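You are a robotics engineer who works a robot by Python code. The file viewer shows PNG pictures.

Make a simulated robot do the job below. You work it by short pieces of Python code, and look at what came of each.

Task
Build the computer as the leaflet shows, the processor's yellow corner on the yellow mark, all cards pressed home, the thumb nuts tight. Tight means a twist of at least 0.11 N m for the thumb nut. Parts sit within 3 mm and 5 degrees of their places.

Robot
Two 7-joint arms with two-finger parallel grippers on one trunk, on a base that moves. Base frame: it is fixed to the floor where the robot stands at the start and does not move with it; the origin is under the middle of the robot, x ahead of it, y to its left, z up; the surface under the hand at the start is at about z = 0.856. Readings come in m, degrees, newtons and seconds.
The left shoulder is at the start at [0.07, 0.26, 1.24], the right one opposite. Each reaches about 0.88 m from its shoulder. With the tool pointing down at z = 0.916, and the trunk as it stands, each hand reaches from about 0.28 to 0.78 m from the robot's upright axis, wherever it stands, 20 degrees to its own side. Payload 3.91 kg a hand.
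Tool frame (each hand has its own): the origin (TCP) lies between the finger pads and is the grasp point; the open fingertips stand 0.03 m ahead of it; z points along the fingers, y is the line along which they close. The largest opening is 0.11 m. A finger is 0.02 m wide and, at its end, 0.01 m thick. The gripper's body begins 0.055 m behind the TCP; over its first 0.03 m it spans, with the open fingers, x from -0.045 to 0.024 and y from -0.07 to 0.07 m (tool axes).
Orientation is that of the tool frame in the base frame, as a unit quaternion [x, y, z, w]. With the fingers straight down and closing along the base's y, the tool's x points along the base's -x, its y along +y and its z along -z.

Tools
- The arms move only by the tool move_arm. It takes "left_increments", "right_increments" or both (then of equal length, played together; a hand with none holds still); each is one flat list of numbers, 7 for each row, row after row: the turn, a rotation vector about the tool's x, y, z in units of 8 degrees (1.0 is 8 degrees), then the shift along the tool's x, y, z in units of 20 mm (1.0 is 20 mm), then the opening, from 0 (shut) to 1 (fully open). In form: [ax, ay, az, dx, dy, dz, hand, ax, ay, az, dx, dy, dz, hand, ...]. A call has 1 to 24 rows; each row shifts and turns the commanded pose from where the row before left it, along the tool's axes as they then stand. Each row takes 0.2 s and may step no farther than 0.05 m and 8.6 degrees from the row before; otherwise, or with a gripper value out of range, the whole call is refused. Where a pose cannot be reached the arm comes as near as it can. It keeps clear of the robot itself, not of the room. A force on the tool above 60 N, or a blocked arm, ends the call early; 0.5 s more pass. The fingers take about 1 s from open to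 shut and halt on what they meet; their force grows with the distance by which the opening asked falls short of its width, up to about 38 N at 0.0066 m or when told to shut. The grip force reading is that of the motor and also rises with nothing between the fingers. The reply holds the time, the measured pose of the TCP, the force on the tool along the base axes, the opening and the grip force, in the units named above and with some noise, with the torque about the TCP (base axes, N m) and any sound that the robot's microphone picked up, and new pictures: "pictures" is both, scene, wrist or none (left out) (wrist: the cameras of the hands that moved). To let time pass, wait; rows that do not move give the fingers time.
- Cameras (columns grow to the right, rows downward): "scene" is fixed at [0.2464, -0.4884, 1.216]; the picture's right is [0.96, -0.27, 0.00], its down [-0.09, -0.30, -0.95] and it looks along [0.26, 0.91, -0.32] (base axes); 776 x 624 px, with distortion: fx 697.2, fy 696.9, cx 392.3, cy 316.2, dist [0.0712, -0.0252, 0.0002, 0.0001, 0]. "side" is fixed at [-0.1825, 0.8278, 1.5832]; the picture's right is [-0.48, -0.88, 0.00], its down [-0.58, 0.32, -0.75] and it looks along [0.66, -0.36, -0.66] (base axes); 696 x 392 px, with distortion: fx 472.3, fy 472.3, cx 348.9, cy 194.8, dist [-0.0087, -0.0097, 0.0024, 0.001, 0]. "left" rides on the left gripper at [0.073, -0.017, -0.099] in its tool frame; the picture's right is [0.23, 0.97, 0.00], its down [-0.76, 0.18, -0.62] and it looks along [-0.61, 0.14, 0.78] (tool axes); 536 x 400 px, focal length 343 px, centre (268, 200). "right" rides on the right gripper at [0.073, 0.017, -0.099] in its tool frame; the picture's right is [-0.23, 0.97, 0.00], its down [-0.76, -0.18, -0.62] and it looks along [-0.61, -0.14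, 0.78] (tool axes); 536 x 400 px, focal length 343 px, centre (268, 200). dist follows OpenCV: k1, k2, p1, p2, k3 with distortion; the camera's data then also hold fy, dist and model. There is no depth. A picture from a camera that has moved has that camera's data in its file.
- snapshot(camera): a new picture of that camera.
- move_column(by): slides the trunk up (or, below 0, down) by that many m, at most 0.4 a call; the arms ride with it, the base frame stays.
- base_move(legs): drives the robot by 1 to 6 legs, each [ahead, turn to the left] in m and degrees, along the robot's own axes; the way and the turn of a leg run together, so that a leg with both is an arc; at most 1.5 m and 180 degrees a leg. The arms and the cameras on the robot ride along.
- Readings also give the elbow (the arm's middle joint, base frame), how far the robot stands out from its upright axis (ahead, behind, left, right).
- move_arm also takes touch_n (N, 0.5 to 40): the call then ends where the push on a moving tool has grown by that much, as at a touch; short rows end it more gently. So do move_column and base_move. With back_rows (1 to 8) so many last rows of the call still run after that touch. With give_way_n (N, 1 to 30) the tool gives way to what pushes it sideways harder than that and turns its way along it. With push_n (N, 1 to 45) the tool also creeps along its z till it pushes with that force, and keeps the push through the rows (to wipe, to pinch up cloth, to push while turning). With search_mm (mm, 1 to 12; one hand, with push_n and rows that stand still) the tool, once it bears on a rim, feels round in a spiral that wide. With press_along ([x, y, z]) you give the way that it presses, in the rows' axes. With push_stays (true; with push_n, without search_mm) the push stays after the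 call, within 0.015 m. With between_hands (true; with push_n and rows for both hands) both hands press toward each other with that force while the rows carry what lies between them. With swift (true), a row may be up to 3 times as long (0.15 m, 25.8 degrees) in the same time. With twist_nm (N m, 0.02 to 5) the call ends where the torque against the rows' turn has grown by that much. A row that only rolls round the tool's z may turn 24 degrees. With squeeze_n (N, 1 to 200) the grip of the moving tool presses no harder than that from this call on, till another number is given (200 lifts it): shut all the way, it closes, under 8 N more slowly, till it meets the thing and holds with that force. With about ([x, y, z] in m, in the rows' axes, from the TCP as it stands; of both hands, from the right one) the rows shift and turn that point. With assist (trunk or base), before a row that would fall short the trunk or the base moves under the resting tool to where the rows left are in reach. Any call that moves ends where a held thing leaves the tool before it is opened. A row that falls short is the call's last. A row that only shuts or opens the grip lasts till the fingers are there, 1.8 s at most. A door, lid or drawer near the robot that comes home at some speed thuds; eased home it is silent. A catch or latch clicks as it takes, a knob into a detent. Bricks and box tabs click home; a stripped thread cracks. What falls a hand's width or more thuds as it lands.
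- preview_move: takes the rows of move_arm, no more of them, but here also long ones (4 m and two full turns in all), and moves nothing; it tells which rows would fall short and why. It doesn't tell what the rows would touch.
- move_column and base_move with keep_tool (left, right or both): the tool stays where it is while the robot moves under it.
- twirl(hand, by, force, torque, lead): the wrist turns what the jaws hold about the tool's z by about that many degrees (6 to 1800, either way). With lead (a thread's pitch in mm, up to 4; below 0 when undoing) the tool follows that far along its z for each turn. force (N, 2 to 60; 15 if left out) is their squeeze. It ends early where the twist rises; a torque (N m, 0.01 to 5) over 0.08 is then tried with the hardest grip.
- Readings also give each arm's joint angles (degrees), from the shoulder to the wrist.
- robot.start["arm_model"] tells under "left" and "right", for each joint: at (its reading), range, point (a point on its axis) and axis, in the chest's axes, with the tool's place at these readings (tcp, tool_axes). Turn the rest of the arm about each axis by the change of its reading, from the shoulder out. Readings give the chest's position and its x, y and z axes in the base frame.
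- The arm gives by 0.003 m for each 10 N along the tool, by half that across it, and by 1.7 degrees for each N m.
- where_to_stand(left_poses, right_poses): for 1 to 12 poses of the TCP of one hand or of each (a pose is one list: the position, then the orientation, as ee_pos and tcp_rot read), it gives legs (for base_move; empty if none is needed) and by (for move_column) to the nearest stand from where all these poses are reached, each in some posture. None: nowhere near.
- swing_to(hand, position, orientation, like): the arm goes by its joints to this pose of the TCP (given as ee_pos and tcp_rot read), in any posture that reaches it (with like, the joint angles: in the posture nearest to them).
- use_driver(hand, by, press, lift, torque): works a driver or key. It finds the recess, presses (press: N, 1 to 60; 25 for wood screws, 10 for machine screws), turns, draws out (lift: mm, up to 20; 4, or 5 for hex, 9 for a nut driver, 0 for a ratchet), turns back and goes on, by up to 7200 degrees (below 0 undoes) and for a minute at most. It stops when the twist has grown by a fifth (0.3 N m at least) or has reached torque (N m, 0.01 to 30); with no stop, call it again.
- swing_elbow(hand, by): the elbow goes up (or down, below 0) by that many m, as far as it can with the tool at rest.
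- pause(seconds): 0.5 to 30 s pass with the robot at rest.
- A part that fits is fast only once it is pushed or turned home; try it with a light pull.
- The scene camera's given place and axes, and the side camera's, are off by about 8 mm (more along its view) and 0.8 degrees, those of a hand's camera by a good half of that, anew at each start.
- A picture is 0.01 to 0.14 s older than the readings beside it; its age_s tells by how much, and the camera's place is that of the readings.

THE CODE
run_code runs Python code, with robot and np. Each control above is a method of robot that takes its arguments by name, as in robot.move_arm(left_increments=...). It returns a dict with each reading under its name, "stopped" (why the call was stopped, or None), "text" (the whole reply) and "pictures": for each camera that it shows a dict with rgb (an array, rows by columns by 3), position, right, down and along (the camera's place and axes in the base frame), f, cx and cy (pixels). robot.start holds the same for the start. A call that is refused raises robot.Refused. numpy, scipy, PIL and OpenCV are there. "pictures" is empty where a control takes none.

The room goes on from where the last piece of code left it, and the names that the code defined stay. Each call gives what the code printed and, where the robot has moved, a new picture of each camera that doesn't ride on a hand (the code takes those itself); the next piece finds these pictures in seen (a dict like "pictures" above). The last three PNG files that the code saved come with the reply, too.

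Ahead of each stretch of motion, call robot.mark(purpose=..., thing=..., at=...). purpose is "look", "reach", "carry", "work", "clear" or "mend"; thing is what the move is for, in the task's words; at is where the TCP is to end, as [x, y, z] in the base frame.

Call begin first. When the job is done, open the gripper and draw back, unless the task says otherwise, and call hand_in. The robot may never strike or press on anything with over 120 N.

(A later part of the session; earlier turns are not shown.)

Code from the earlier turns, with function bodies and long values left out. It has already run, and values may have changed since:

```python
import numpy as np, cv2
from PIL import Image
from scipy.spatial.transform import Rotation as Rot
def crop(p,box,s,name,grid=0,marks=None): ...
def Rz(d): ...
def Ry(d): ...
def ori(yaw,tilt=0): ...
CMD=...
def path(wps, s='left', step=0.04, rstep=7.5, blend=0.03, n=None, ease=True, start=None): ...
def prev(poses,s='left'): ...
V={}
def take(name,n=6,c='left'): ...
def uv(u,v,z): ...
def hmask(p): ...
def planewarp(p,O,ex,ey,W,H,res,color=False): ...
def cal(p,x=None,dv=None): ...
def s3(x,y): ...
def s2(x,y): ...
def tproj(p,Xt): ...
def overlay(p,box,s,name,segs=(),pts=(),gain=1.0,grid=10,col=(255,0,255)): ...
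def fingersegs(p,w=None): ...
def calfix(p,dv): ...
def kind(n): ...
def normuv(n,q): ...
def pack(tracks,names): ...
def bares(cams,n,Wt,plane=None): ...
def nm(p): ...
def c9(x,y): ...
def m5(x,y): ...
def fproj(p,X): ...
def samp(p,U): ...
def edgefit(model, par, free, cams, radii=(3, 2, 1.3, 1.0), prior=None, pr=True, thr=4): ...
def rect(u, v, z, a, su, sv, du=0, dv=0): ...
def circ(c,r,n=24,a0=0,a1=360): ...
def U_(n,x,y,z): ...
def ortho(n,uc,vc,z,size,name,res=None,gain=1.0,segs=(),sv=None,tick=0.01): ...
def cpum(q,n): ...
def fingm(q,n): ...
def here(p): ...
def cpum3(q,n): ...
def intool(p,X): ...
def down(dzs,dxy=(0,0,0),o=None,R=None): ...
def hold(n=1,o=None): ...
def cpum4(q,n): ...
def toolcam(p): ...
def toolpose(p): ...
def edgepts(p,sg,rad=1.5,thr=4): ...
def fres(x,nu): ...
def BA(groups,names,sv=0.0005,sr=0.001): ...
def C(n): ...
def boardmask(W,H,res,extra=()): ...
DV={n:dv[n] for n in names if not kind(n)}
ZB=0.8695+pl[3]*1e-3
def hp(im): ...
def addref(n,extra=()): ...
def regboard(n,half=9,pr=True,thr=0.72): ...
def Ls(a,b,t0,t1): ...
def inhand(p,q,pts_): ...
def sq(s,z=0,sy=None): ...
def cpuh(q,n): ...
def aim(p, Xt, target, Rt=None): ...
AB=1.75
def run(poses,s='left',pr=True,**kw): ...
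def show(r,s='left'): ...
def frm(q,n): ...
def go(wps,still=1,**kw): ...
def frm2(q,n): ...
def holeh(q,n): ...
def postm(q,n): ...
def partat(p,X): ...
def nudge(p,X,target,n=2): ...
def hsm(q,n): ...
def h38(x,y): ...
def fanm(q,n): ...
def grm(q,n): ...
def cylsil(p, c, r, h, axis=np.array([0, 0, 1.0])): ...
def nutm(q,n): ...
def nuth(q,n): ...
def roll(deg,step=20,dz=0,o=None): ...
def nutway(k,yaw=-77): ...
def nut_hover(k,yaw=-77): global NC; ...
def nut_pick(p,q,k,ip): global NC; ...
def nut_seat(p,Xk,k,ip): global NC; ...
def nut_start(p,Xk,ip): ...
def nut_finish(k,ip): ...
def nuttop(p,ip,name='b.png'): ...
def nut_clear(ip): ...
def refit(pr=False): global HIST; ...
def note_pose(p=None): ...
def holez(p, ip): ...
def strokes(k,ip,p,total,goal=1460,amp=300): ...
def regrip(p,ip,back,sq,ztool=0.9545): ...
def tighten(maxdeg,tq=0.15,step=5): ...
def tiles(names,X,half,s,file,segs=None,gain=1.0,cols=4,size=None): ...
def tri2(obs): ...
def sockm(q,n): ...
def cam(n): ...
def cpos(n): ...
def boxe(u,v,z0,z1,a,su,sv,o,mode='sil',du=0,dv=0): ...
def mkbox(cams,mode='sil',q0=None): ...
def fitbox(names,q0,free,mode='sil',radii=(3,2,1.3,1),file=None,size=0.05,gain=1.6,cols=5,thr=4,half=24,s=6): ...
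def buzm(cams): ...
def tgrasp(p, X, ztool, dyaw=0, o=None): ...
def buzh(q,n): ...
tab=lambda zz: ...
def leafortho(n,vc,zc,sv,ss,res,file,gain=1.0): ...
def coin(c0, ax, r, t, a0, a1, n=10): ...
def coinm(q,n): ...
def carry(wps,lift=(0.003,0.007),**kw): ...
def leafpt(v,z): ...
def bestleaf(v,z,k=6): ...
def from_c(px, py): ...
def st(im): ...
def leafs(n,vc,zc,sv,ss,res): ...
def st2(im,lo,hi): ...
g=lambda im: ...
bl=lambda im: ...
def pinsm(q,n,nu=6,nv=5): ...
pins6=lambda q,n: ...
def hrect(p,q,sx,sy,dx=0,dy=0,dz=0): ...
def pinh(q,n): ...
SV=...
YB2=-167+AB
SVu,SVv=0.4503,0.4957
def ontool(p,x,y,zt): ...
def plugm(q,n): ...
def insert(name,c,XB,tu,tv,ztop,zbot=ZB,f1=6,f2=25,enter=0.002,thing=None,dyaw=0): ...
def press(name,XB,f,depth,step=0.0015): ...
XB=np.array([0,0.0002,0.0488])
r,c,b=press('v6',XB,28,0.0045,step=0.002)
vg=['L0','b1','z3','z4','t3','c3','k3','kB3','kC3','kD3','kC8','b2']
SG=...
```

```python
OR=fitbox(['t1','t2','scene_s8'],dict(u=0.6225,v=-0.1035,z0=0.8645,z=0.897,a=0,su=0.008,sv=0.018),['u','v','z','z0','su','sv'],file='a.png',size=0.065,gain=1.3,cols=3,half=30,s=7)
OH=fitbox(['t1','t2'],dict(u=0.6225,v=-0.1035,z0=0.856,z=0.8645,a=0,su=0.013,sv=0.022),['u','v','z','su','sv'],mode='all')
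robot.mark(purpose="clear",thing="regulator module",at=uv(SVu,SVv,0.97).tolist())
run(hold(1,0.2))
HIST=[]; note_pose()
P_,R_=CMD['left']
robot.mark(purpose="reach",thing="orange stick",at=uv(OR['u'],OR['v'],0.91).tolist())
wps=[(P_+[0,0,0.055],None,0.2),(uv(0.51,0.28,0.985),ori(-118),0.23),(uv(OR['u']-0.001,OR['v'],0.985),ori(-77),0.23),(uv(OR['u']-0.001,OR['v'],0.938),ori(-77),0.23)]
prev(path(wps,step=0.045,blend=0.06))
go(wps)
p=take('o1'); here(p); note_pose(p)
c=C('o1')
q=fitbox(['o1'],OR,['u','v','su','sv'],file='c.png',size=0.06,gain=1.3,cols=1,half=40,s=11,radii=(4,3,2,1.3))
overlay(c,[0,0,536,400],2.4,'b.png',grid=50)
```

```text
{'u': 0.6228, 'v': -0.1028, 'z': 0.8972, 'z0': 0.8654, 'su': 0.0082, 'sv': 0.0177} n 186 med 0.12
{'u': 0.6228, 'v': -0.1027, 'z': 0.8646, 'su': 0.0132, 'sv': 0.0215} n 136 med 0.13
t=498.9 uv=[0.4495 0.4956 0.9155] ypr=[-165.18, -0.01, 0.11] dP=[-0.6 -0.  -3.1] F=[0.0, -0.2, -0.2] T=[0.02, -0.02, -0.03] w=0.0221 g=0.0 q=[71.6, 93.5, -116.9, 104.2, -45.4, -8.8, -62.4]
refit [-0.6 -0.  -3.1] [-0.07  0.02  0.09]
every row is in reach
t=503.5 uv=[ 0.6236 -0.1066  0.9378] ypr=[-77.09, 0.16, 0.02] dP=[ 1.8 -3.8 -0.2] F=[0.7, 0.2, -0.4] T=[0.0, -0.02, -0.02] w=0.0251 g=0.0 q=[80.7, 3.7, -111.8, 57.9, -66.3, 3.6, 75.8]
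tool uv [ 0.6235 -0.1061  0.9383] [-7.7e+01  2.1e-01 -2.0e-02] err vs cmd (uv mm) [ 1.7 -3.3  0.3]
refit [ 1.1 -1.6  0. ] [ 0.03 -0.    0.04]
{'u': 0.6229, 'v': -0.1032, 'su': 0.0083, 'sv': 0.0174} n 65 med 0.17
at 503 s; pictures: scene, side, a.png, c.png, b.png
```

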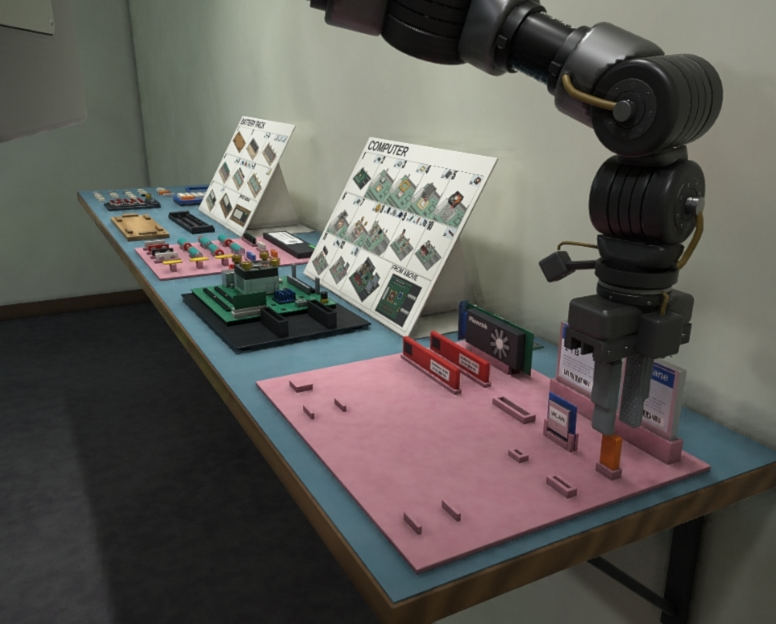

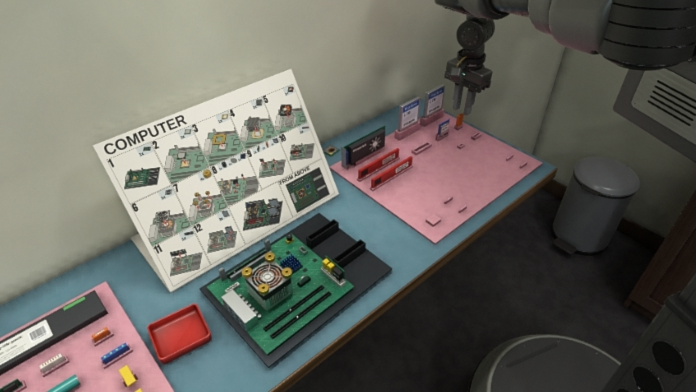

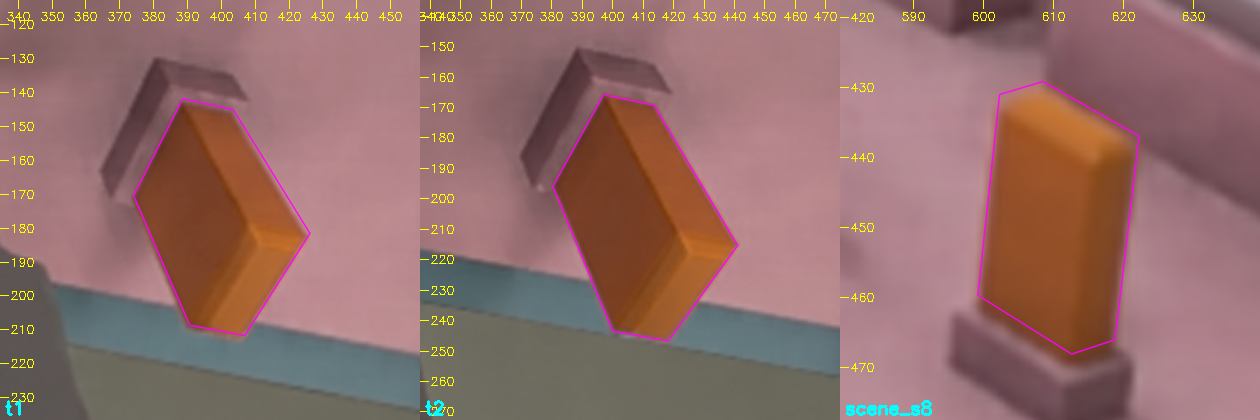

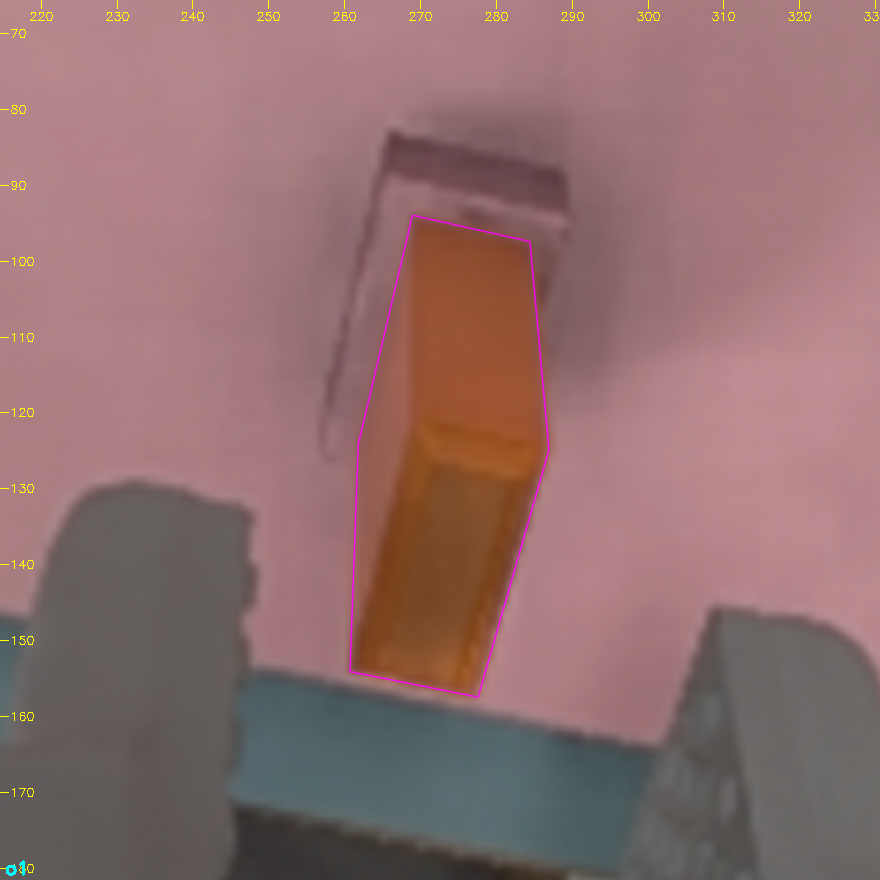

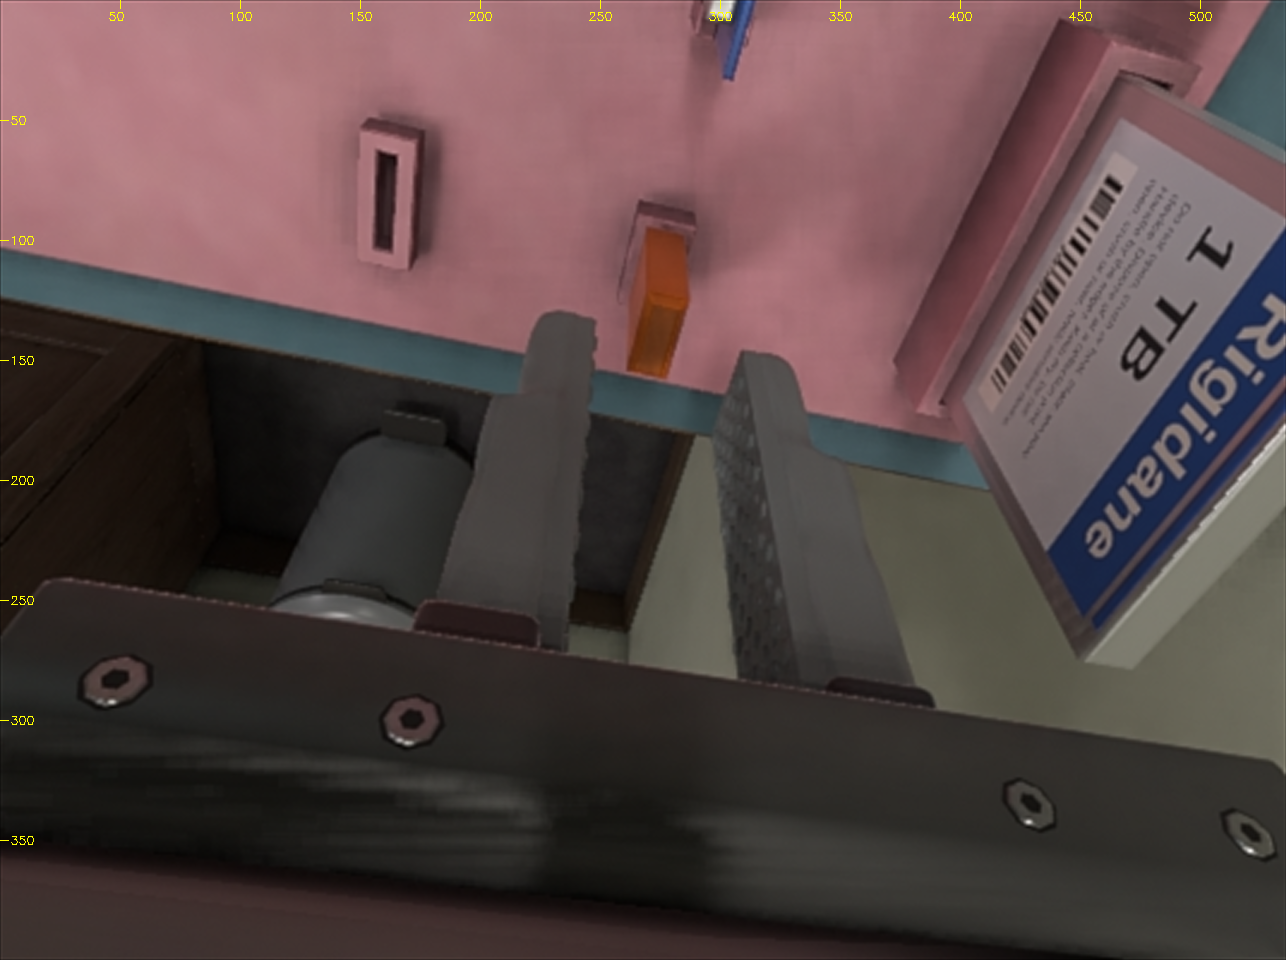

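```python
run(tgrasp(c,uv(q['u'],q['v'],0.8972),0.012))
r=run(hold(1,0.0))
p=take('o2'); here(p); note_pose(p)
overlay(C('o2'),[220,80,340,220],6,'c.png',gain=1.6)
assert 0.005<r['left_gripper_width']<0.010
robot.mark(purpose="carry",thing="orange stick",at=uv(SG['u'],SG['v'],0.922).tolist())
P_,R_=CMD['left']
wps=[(P_+[0,0,0.07],None,None),(uv(0.555,0.20,0.99),ori(-115),None),(uv(SG['u']-0.001,SG['v'],0.984),ori(YB2),None),(uv(SG['u']-0.001,SG['v'],0.9365),ori(YB2),None)]
carry(wps)
p=take('o3'); here(p); c=regboard('o3')
overlay(c,[0,0,536,400],2.4,'a.png',sockm(SG,0),grid=50)
overlay(c,[220,80,340,220],7,'b.png',sockm(SG,0),gain=1.6)
```

```text
move uv mm [ -0.6   2.9 -29.1]
t=504.4 uv=[ 0.6211 -0.1008  0.9096] ypr=[-77.09, 0.16, 0.02] dP=[-1.2  0.7  0.7] F=[1.1, -0.8, 0.0] T=[0.02, -0.01, 0.02] w=0.0251 g=0.1 q=[77.7, 3.1, -112.9, 54.9, -63.9, 2.9, 73.9]
t=505.2 uv=[ 0.6214 -0.0993  0.9086] ypr=[-77.09, 0.23, 0.11] dP=[-0.9  2.2 -0.3] F=[2.5, -0.5, 0.4] T=[0.01, -0.09, 0.03] w=0.0072 g=37.3 q=[77.7, 3.3, -112.9, 55.2, -63.9, 2.6, 74.0]
tool uv [ 0.6219 -0.0994  0.9088] [-7.7e+01  2.0e-01  6.0e-02] err vs cmd (uv mm) [-0.4  2.1 -0.1]
refit [-0.1  0.7 -0.1] [ 0.04 -0.01 -0.  ]
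t=510.0 uv=[0.5367 0.5008 0.9377] ypr=[-165.18, 0.03, -0.23] dP=[-0.3  1.6  1.2] F=[0.3, -0.1, -1.1] T=[0.0, 0.0, -0.01] w=0.0072 g=38.7 q=[86.2, 84.6, -124.2, 90.1, -52.0, -0.5, -63.6]
tool uv [0.5372 0.5014 0.9376] [-1.6512e+02  3.0000e-02 -1.6000e-01] err vs cmd (uv mm) [0.1 2.2 1.1]
reg o3 n 137 inl 106 med 0.27 shift uv mm [-0.66  0.3  -0.23] rot [-0.01  0.02 -0.02] tool [0.5365 0.5017 0.9374] [-1.6514e+02  1.0000e-02 -1.5000e-01]
at 510 s; pictures: scene, side, c.png, a.png, b.png
```

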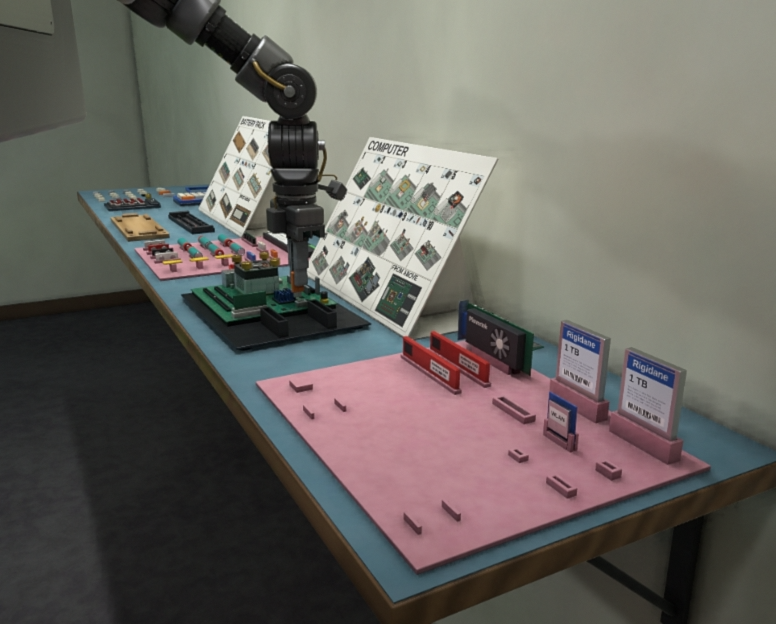

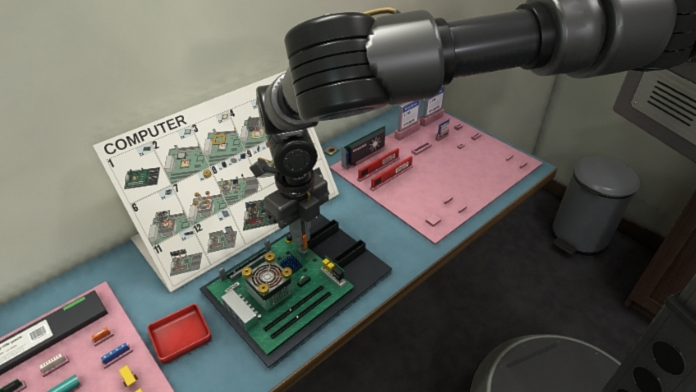

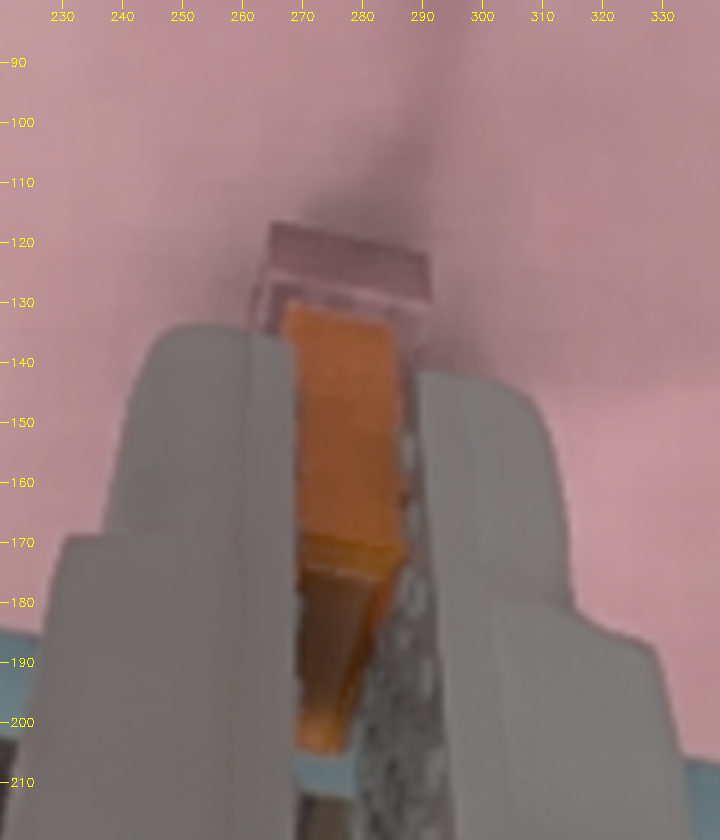

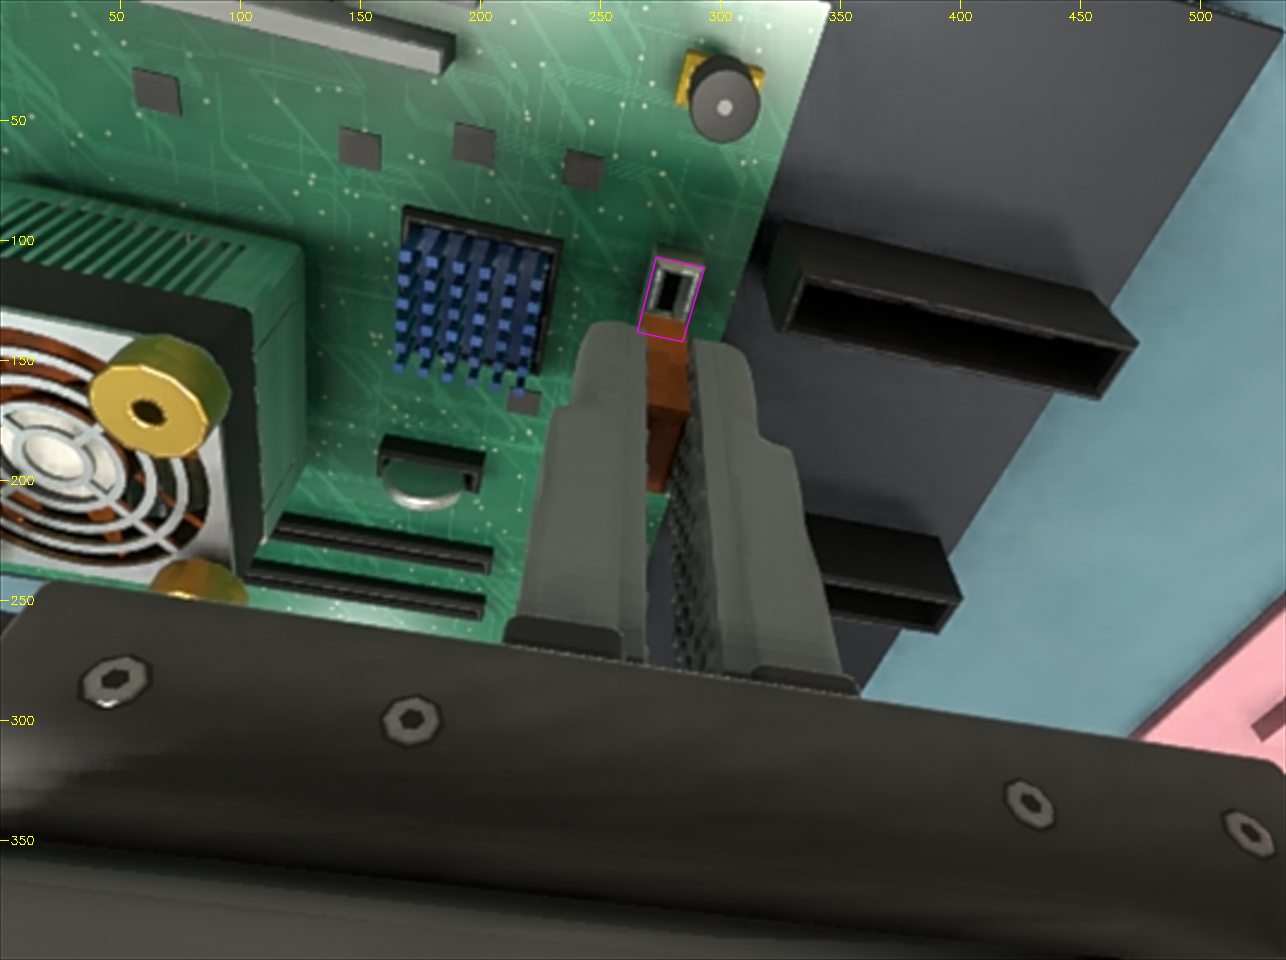

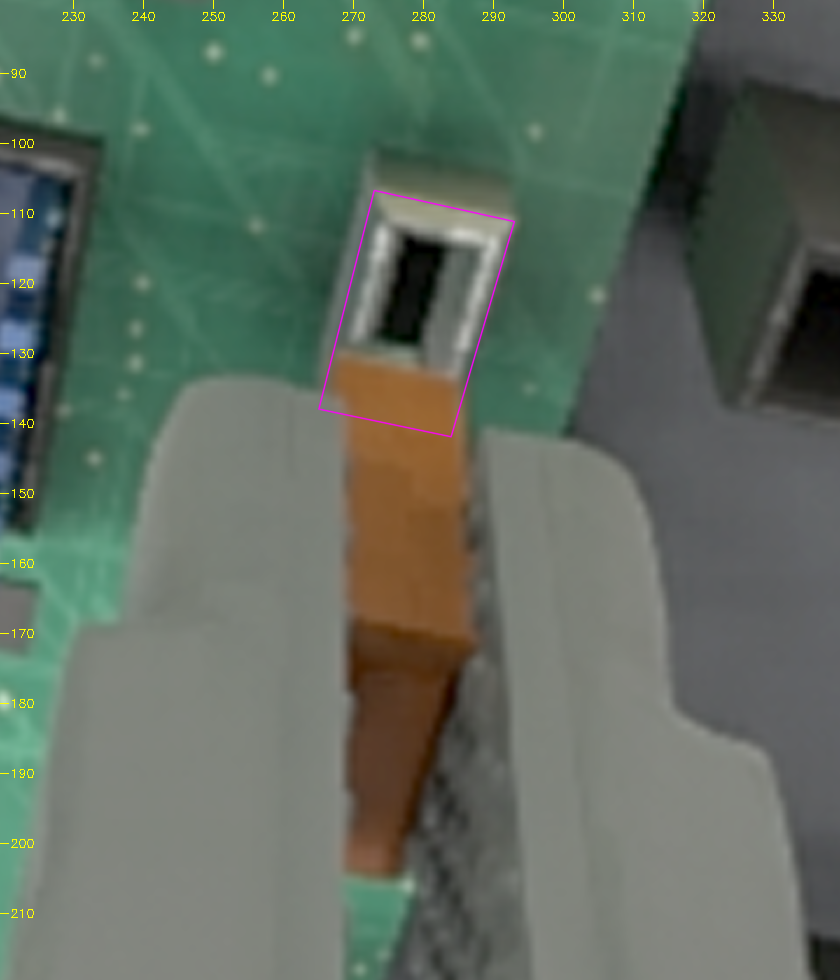

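```python
cams={'o2':C('o2'),'o3':C('o3')}
def hpts(p,q,pts_):
    P_,R_=p['tool']; Rp=Rz(q.get('a',0))@Ry(q.get('ay',0))@Rot.from_euler('x',q.get('ax',0),degrees=True).as_matrix()
    return (np.array(pts_)@Rp.T+[q['x'],q['y'],q['z']])@R_.T+P_
def stickm(q,n):
    L=0.0177/2; t=0.0041; H=0.0318; p=cams[n]
    return [hpts(p,q,[[L,-t,H],[L,t,H]]),hpts(p,q,[[L,t,H],[L,t,0.003]]),hpts(p,q,[[-L+0.0007,-0.0,0.0004],[-L+0.0007,t*0.7,0.0004]]),hpts(p,q,[[L,-t*.7,0.0015],[L,t,0.0015]])]
qh=edgefit(stickm,dict(x=-0.0037,y=0.0,z=0.0116,ay=0),['x','y'],cams,radii=(3,2,1.3,1),thr=3)
qh2=edgefit(stickm,qh,['x','y','ay'],cams,radii=(1.3,1),thr=3)
c=cams['o3']
plug=hpts(c,qh,np.array([[-6,-2.25,41.2],[6,-2.25,41.2],[6,2.25,41.2],[-6,2.25,41.2],[-6,-2.25,41.2]])*1e-3)
overlay(c,[250,95,310,215],9,'b.png',stickm(qh,'o3')+[plug],gain=1.6)
take('scene_o3',8,'scene'); overlay(C('scene_o3'),[275,255,325,315],16,'c.png',gain=1.4)
print(intool(cams['o2'],uv(q['u'],q['v'],0.8972)))
```

```text
{'x': -0.0035, 'y': 0.0004} n 60 med 0.26
{'x': -0.0035, 'y': 0.0004, 'ay': 0.65} n 61 med 0.13
[-3.82  1.03 11.58]
at 510 s; pictures: b.png, c.png
```

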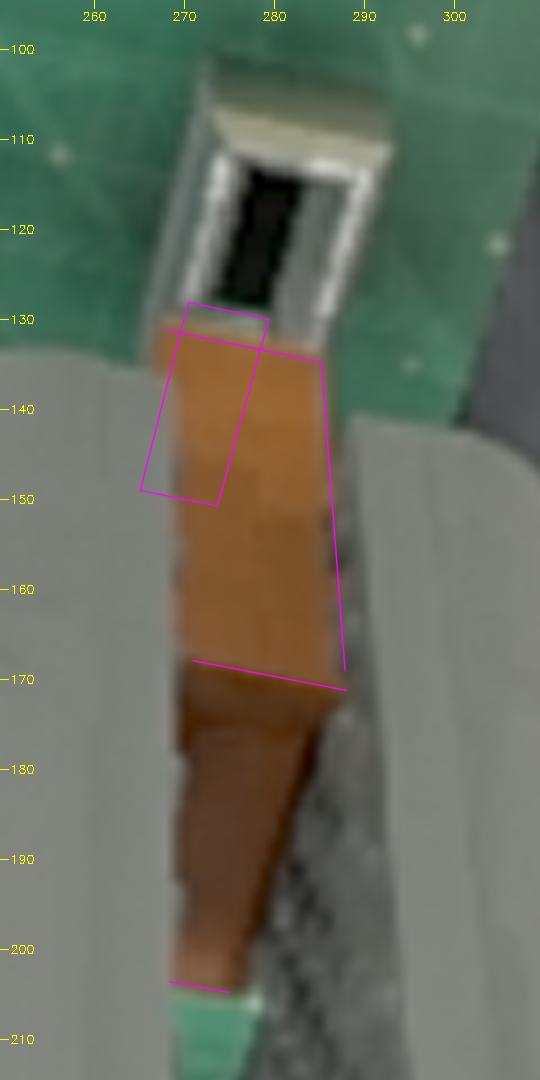

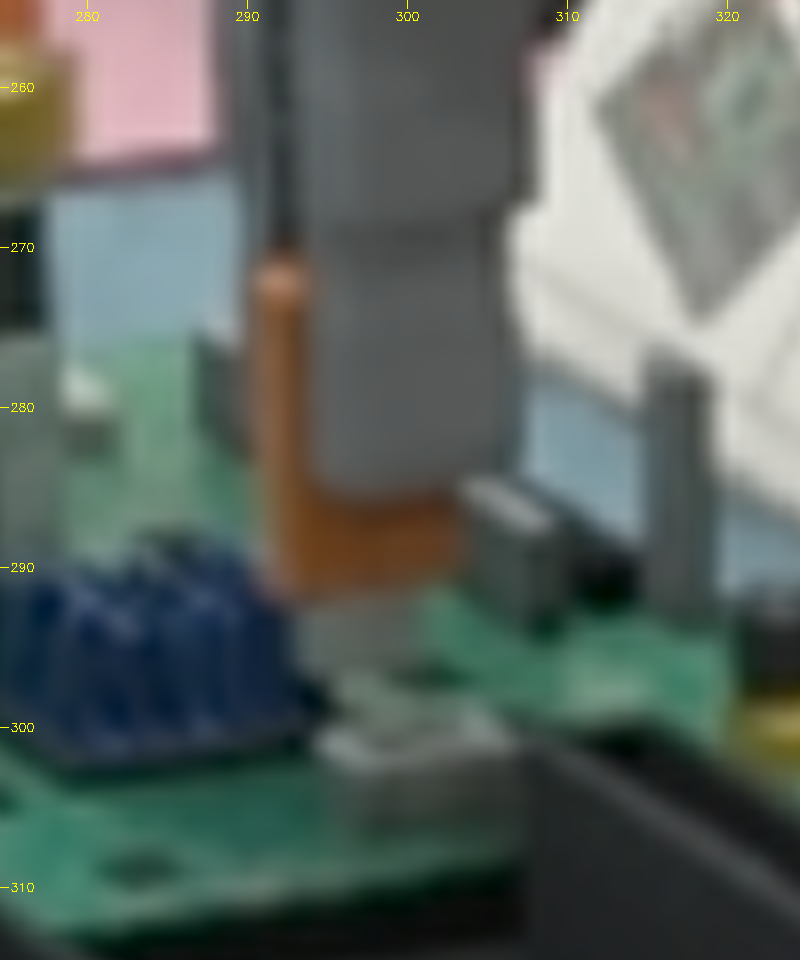

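```python
XB=np.array([-0.0033,0.0002,0.0528]); note_pose(V['o3'])
print(partat(c,XB))
nudge(c,XB,[SG['u'],SG['v'],0.8769+0.0035])
p=take('o4'); c=regboard('o4'); print(partat(c,XB))
r,c,b=insert('o5',c,XB,SG['u'],SG['v'],0.8769,f1=8)
if 'snap' not in r['text'] and b[2]<0.8769-0.0025:
    robot.mark(purpose="work",thing="orange stick",at=uv(SG['u'],SG['v'],0.922).tolist())
    r,c,b=press('o6',XB,20,b[2]-ZB,step=0.002)
overlay(c,[220,80,340,220],7,'b.png',sockm(SG,0),gain=1.6)
take('scene_o6',8,'scene'); overlay(C('scene_o6'),[275,255,325,315],16,'c.png',gain=1.4)
```

```text
refit [0.  0.5 0.5] [ 0.05 -0.    0.01]
[0.53323764 0.50152582 0.88457841]
nudge mm [ 4.81 -2.35 -4.18]
t=510.9 uv=[0.5419 0.4967 0.9329] ypr=[-165.18, 0.03, -0.23] dP=[ 0.1 -0.6  0.1] F=[0.0, 0.3, -0.6] T=[-0.01, 0.0, -0.01] w=0.0072 g=38.6 q=[85.4, 83.4, -124.3, 89.2, -51.1, -0.2, -63.1]
reg o4 n 137 inl 107 med 0.27 shift uv mm [ 0.24  0.71 -0.3 ] rot [ 0.02  0.01 -0.01] tool [0.5418 0.4981 0.9332] [-1.6509e+02 -0.0000e+00 -1.0000e-01]
[0.53854649 0.49788569 0.88041324]
corr mm [-0.5   1.29] to go 12.0
t=513.0 uv=[0.542  0.4987 0.9263] ypr=[-165.05, 0.03, -0.23] dP=[0.6 0.  0. ] F=[0.1, 0.7, -0.5] T=[-0.01, 0.0, 0.0] w=0.0072 g=38.0 q=[84.0, 82.8, -124.6, 88.5, -49.5, 0.2, -63.1]
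   > stopped in row 8 (left hand): the force on the tool changed by as much as was asked; the commanded pose now lies on the row's line, as far along as the tool got
reg o5 n 129 inl 86 med 0.32 shift uv mm [-0.74  0.4  -0.19] rot [-0.05  0.04 -0.08] tool [0.541  0.4993 0.9264] [-1.6508e+02 -4.0000e-02 -1.0000e-01]
bottom at [0.5377 0.499  0.8736] target 0.538 0.4992
t=515.1 uv=[0.5415 0.4987 0.9211] ypr=[-165.18, 0.13, -0.1] dP=[0.1 0.  0. ] F=[-0.6, -0.8, 4.2] T=[0.0, 0.02, -0.01] w=0.0072 g=37.8 q=[82.7, 82.3, -124.5, 87.8, -48.3, 0.5, -63.1]
   > heard: snap
   > stopped in row 7 (left hand): the force on the tool changed by as much as was asked; the commanded pose now lies on the row's line, as far along as the tool got
reg o6 n 125 inl 91 med 0.28 shift uv mm [-1.16  0.45 -0.22] rot [-0.03  0.03 -0.01] tool [0.5408 0.4993 0.9215] [-1.6511e+02  1.0000e-02 -5.0000e-02]
bottom at [0.5375 0.499  0.8687]
at 515 s; pictures: scene, side, b.png, c.png
```

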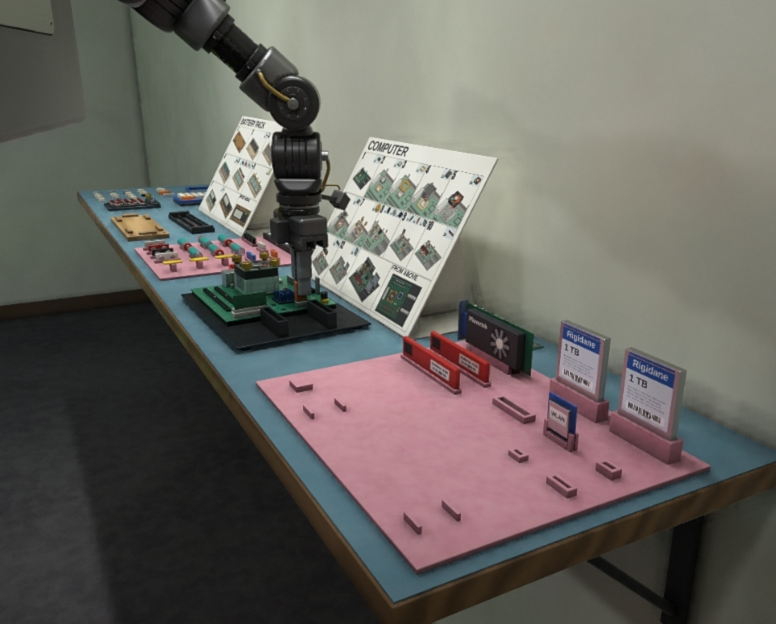

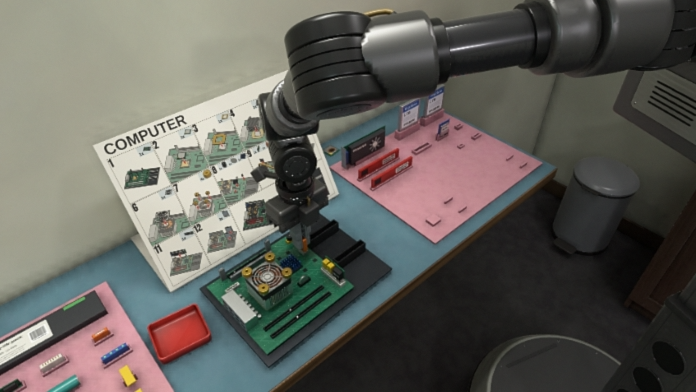

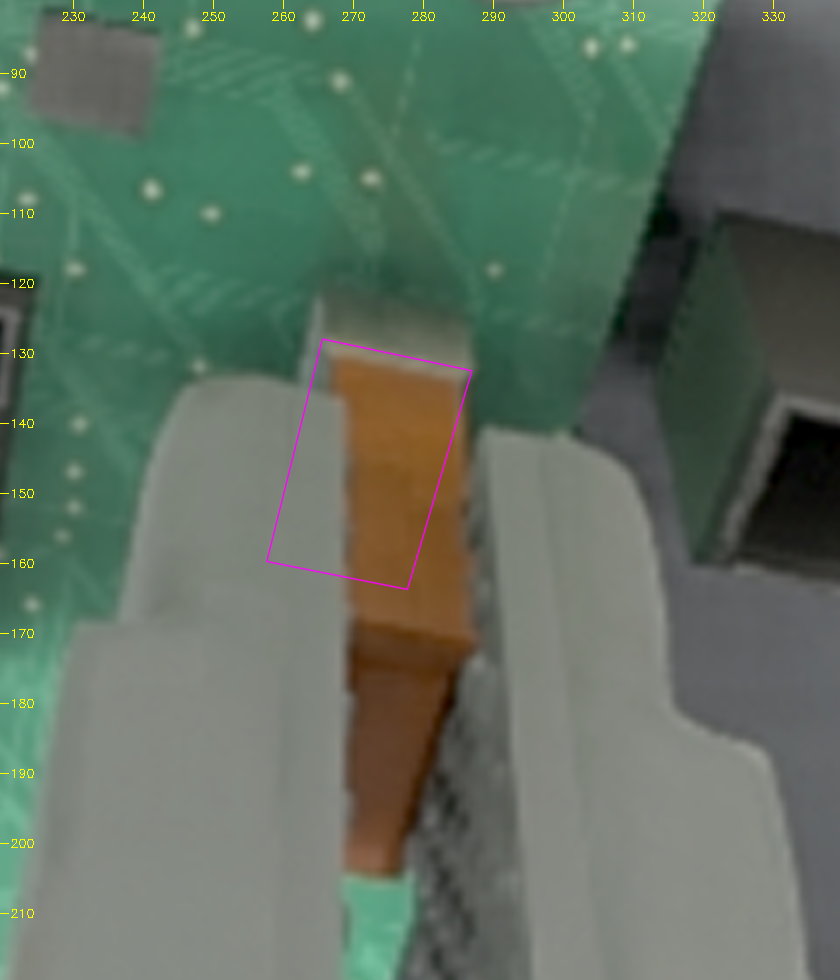

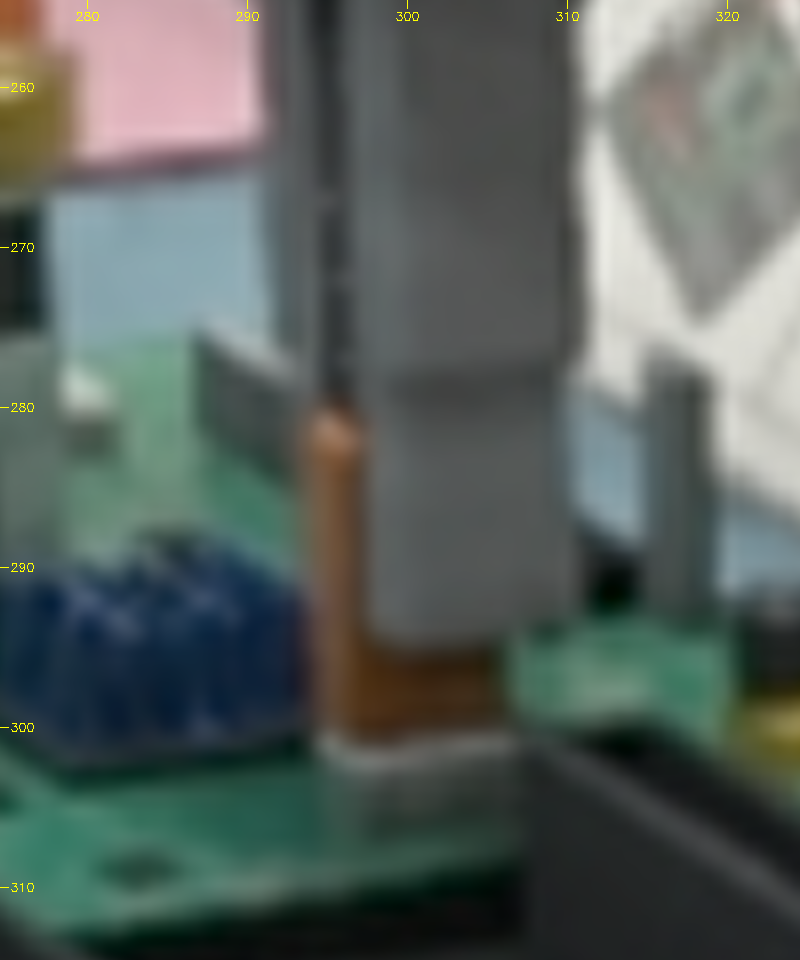

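```python
allB=[n for n in DV if n in V and n not in('m1','m2','leaf0')]
tiles([n for n in ['L0','high','b1','b2','b6','f3','h3','g3','g6','k3','k7','k8','kB3','kB7','kB8','kC3','kC72','kC8','kD3','kD70','kD71','kD73','kD8','n3']],uv(0.554,0.655,0.872),24,6,'a.png',cols=5,gain=1.1,size=0.06)
tiles(['z1','z2','t1','t2','n1','n2','v1','kD1','h1','R0','scene_s8','o1'],uv(0.622,-0.032,0.880),30,6,'b.png',cols=4,gain=1.3,size=0.08)
```

```text
at 515 s; pictures: a.png, b.png
```

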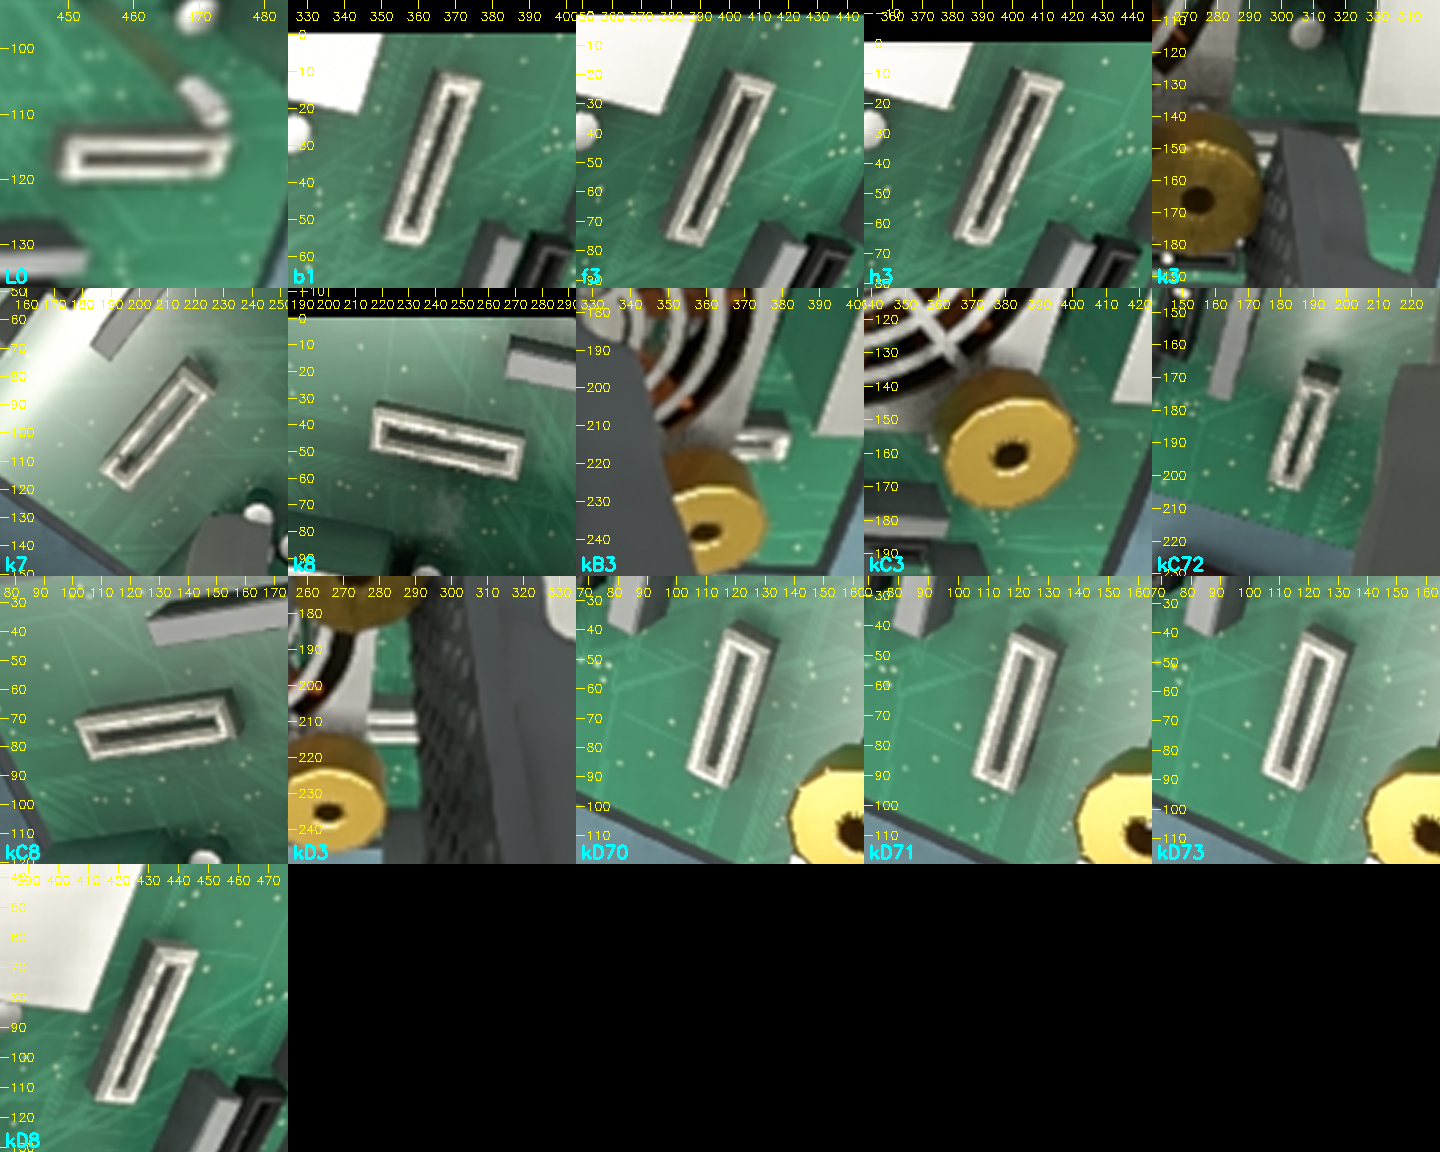

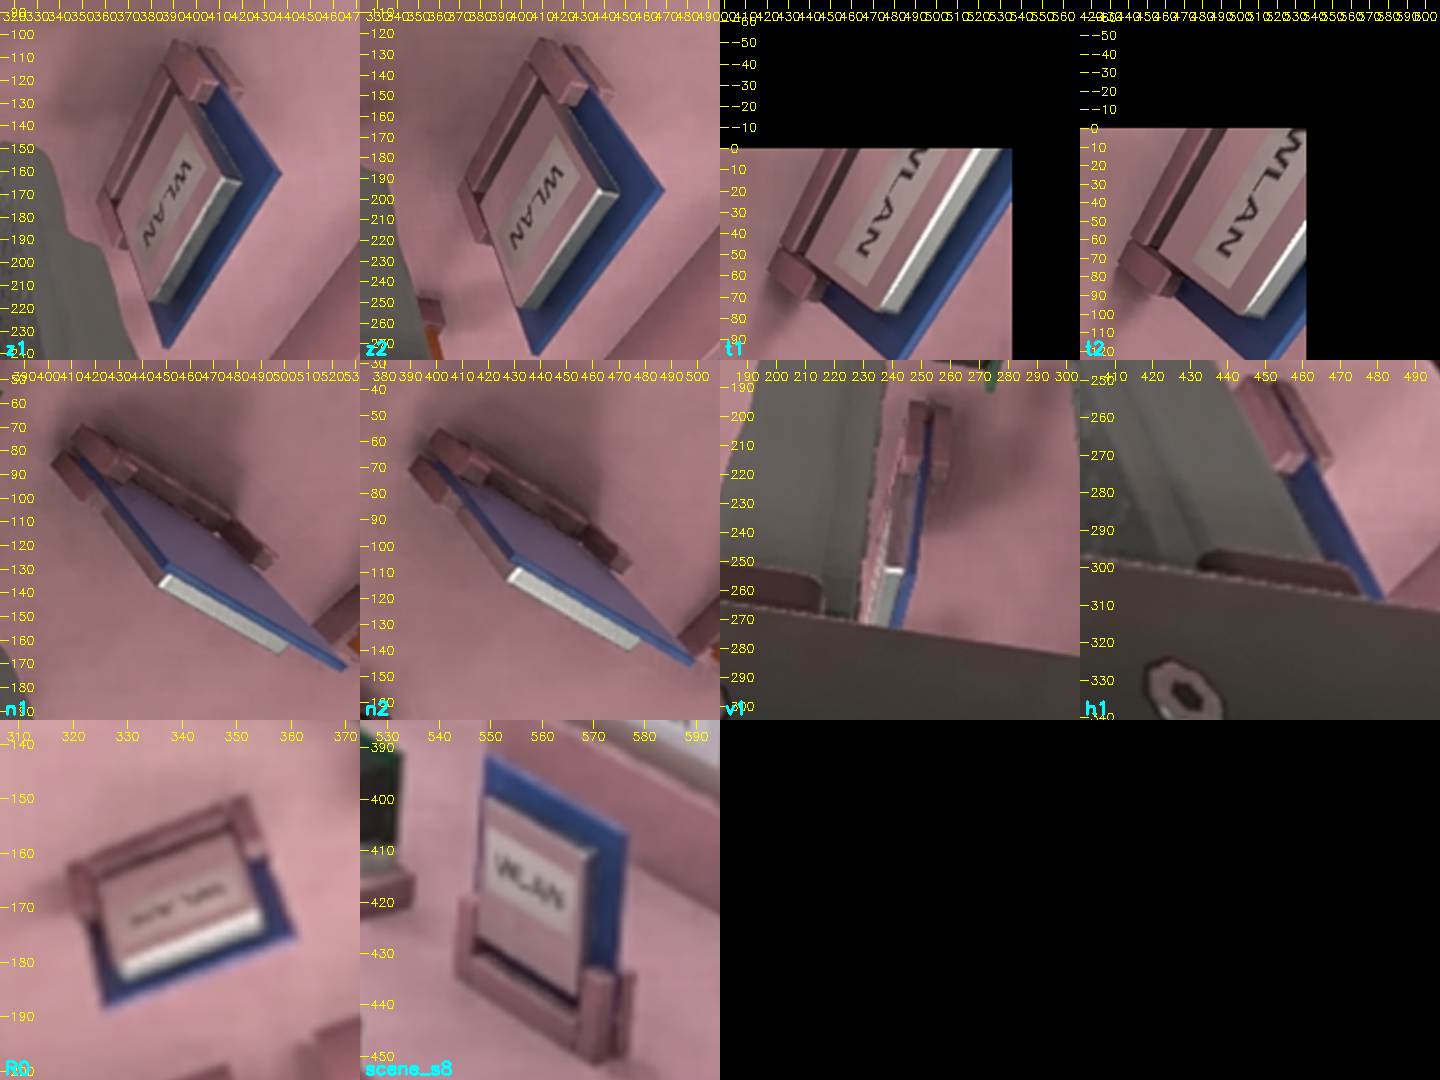

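```python
vw=['b1','f3','k7','k8','kC72','kC8','kD70','kD8']
print(tri2([('b1',364,34),('k8',244.5,47),('kC8',129,73.5),('kD70',118,69),('kD8',429,89.5)]))
SW=fitbox(vw,dict(u=0.5535,v=0.6555,z0=ZB,z=0.874,a=AB,su=0.0075,sv=0.030),['u','v','z','su','sv'],mode='sil',file='a.png',size=0.05,gain=1.1,cols=4,half=24,s=7)
SWi=edgefit(sockm,dict(SW,z=SW['z']-0.001,su=0.002,sv=SW['sv']-0.0055),['u','v','z','su','sv'],{n:C(n) for n in vw},radii=(1.3,1))
print('PCB top left',tri2([('z1',437,161),('z2',469.5,196),('n1',448,128),('scene_s8',549.5,391.5)]))
print('PCB top right',tri2([('z1',386.5,237.5),('z2',407,275),('n1',525,171),('scene_s8',576.5,406.5),('t1',482.5,103)]))
print('shield top front left',tri2([('z1',412,162),('z2',436.5,194),('n1',447,137),('scene_s8',549,400)]))
print('shield top front right',tri2([('z1',380,217),('z2',399,252),('n1',497,166.5),('scene_s8',568,410.5),('t1',474,76)]))
leafortho('leaf0',0.565,0.955,0.05,0.05,0.00005,'b.png')
for px,py in [(862,322),(1050,225),(1025,672)]:
    v_,z_=from_c(px,py); print(round(v_,3),round(z_,3),bestleaf(v_,z_))
a=leafortho('leaf0',*from_c(862,335),0.03,0.03,0.00005,None);b=leafortho('leaf0',*from_c(1050,225),0.03,0.03,0.00005,None);c_=leafortho('leaf0',*from_c(1025,672),0.03,0.03,0.00005,None)
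Image.fromarray(np.hstack([a,b,c_]).astype(np.uint8)).resize((1500,500)).save('b.png')
```

```text
[0.5535 0.6526 0.874 ] [('b1', [-0.8, 0.3]), ('k8', [-0.5, -0.3]), ('kC8', [-0.2, -0.2]), ('kD70', [-1.2, -0.1]), ('kD8', [-0.8, 0.2])]
[0.55352863 0.65264732 0.87396059]
{'u': 0.5535, 'v': 0.6552, 'z': 0.8748, 'su': 0.0072, 'sv': 0.0293} n 423 med 0.22
{'u': 0.5534, 'v': 0.6551, 'z': 0.8747, 'su': 0.002, 'sv': 0.0249} n 310 med 0.14
[ 0.6223 -0.0126  0.9063] [('z1', [0.2, -1.2]), ('z2', [-4.5, -1.1]), ('n1', [1.5, -1.1]), ('scene_s8', [0.4, -0.9])]
PCB top left [ 0.62232657 -0.01261859  0.90632266]
[ 0.6221 -0.0544  0.9063] [('z1', [1.3, -0.5]), ('z2', [-2.3, -0.2]), ('n1', [0.0, -0.3]), ('scene_s8', [0.6, -0.6]), ('t1', [-1.1, -0.9])]
PCB top right [ 0.6220593  -0.05437506  0.90633973]
[ 0.6175 -0.0188  0.8997] [('z1', [-0.4, -0.4]), ('z2', [-2.4, 0.6]), ('n1', [-1.9, -1.2]), ('scene_s8', [0.8, -0.7])]
shield top front left [ 0.61747532 -0.01884506  0.8997238 ]
[ 0.6173 -0.0481  0.9005] [('z1', [0.6, -0.6]), ('z2', [-2.3, -0.2]), ('n1', [0.1, -0.9]), ('scene_s8', [0.8, -1.0]), ('t1', [-2.0, -0.9])]
shield top front right [ 0.61734868 -0.04807802  0.90051664]
0.464 0.984 [(np.float64(1.0942081210117724), 'leaf0', array([222., 161.])), (np.float64(0.7166366810991447), 'high', array([352., 163.]))]
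0.417 1.005 [(np.float64(1.0567757984371433), 'leaf0', array([171., 182.])), (np.float64(0.7296585755634465), 'high', array([318., 182.]))]
0.424 0.909 [(np.float64(1.1545002954790344), 'leaf0', array([183.,  57.])), (np.float64(0.7579798959965991), 'L0', array([263., 210.])), (np.float64(0.6425734820056456), 'high', array([315., 111.]))]
at 515 s; pictures: a.png, b.png
```

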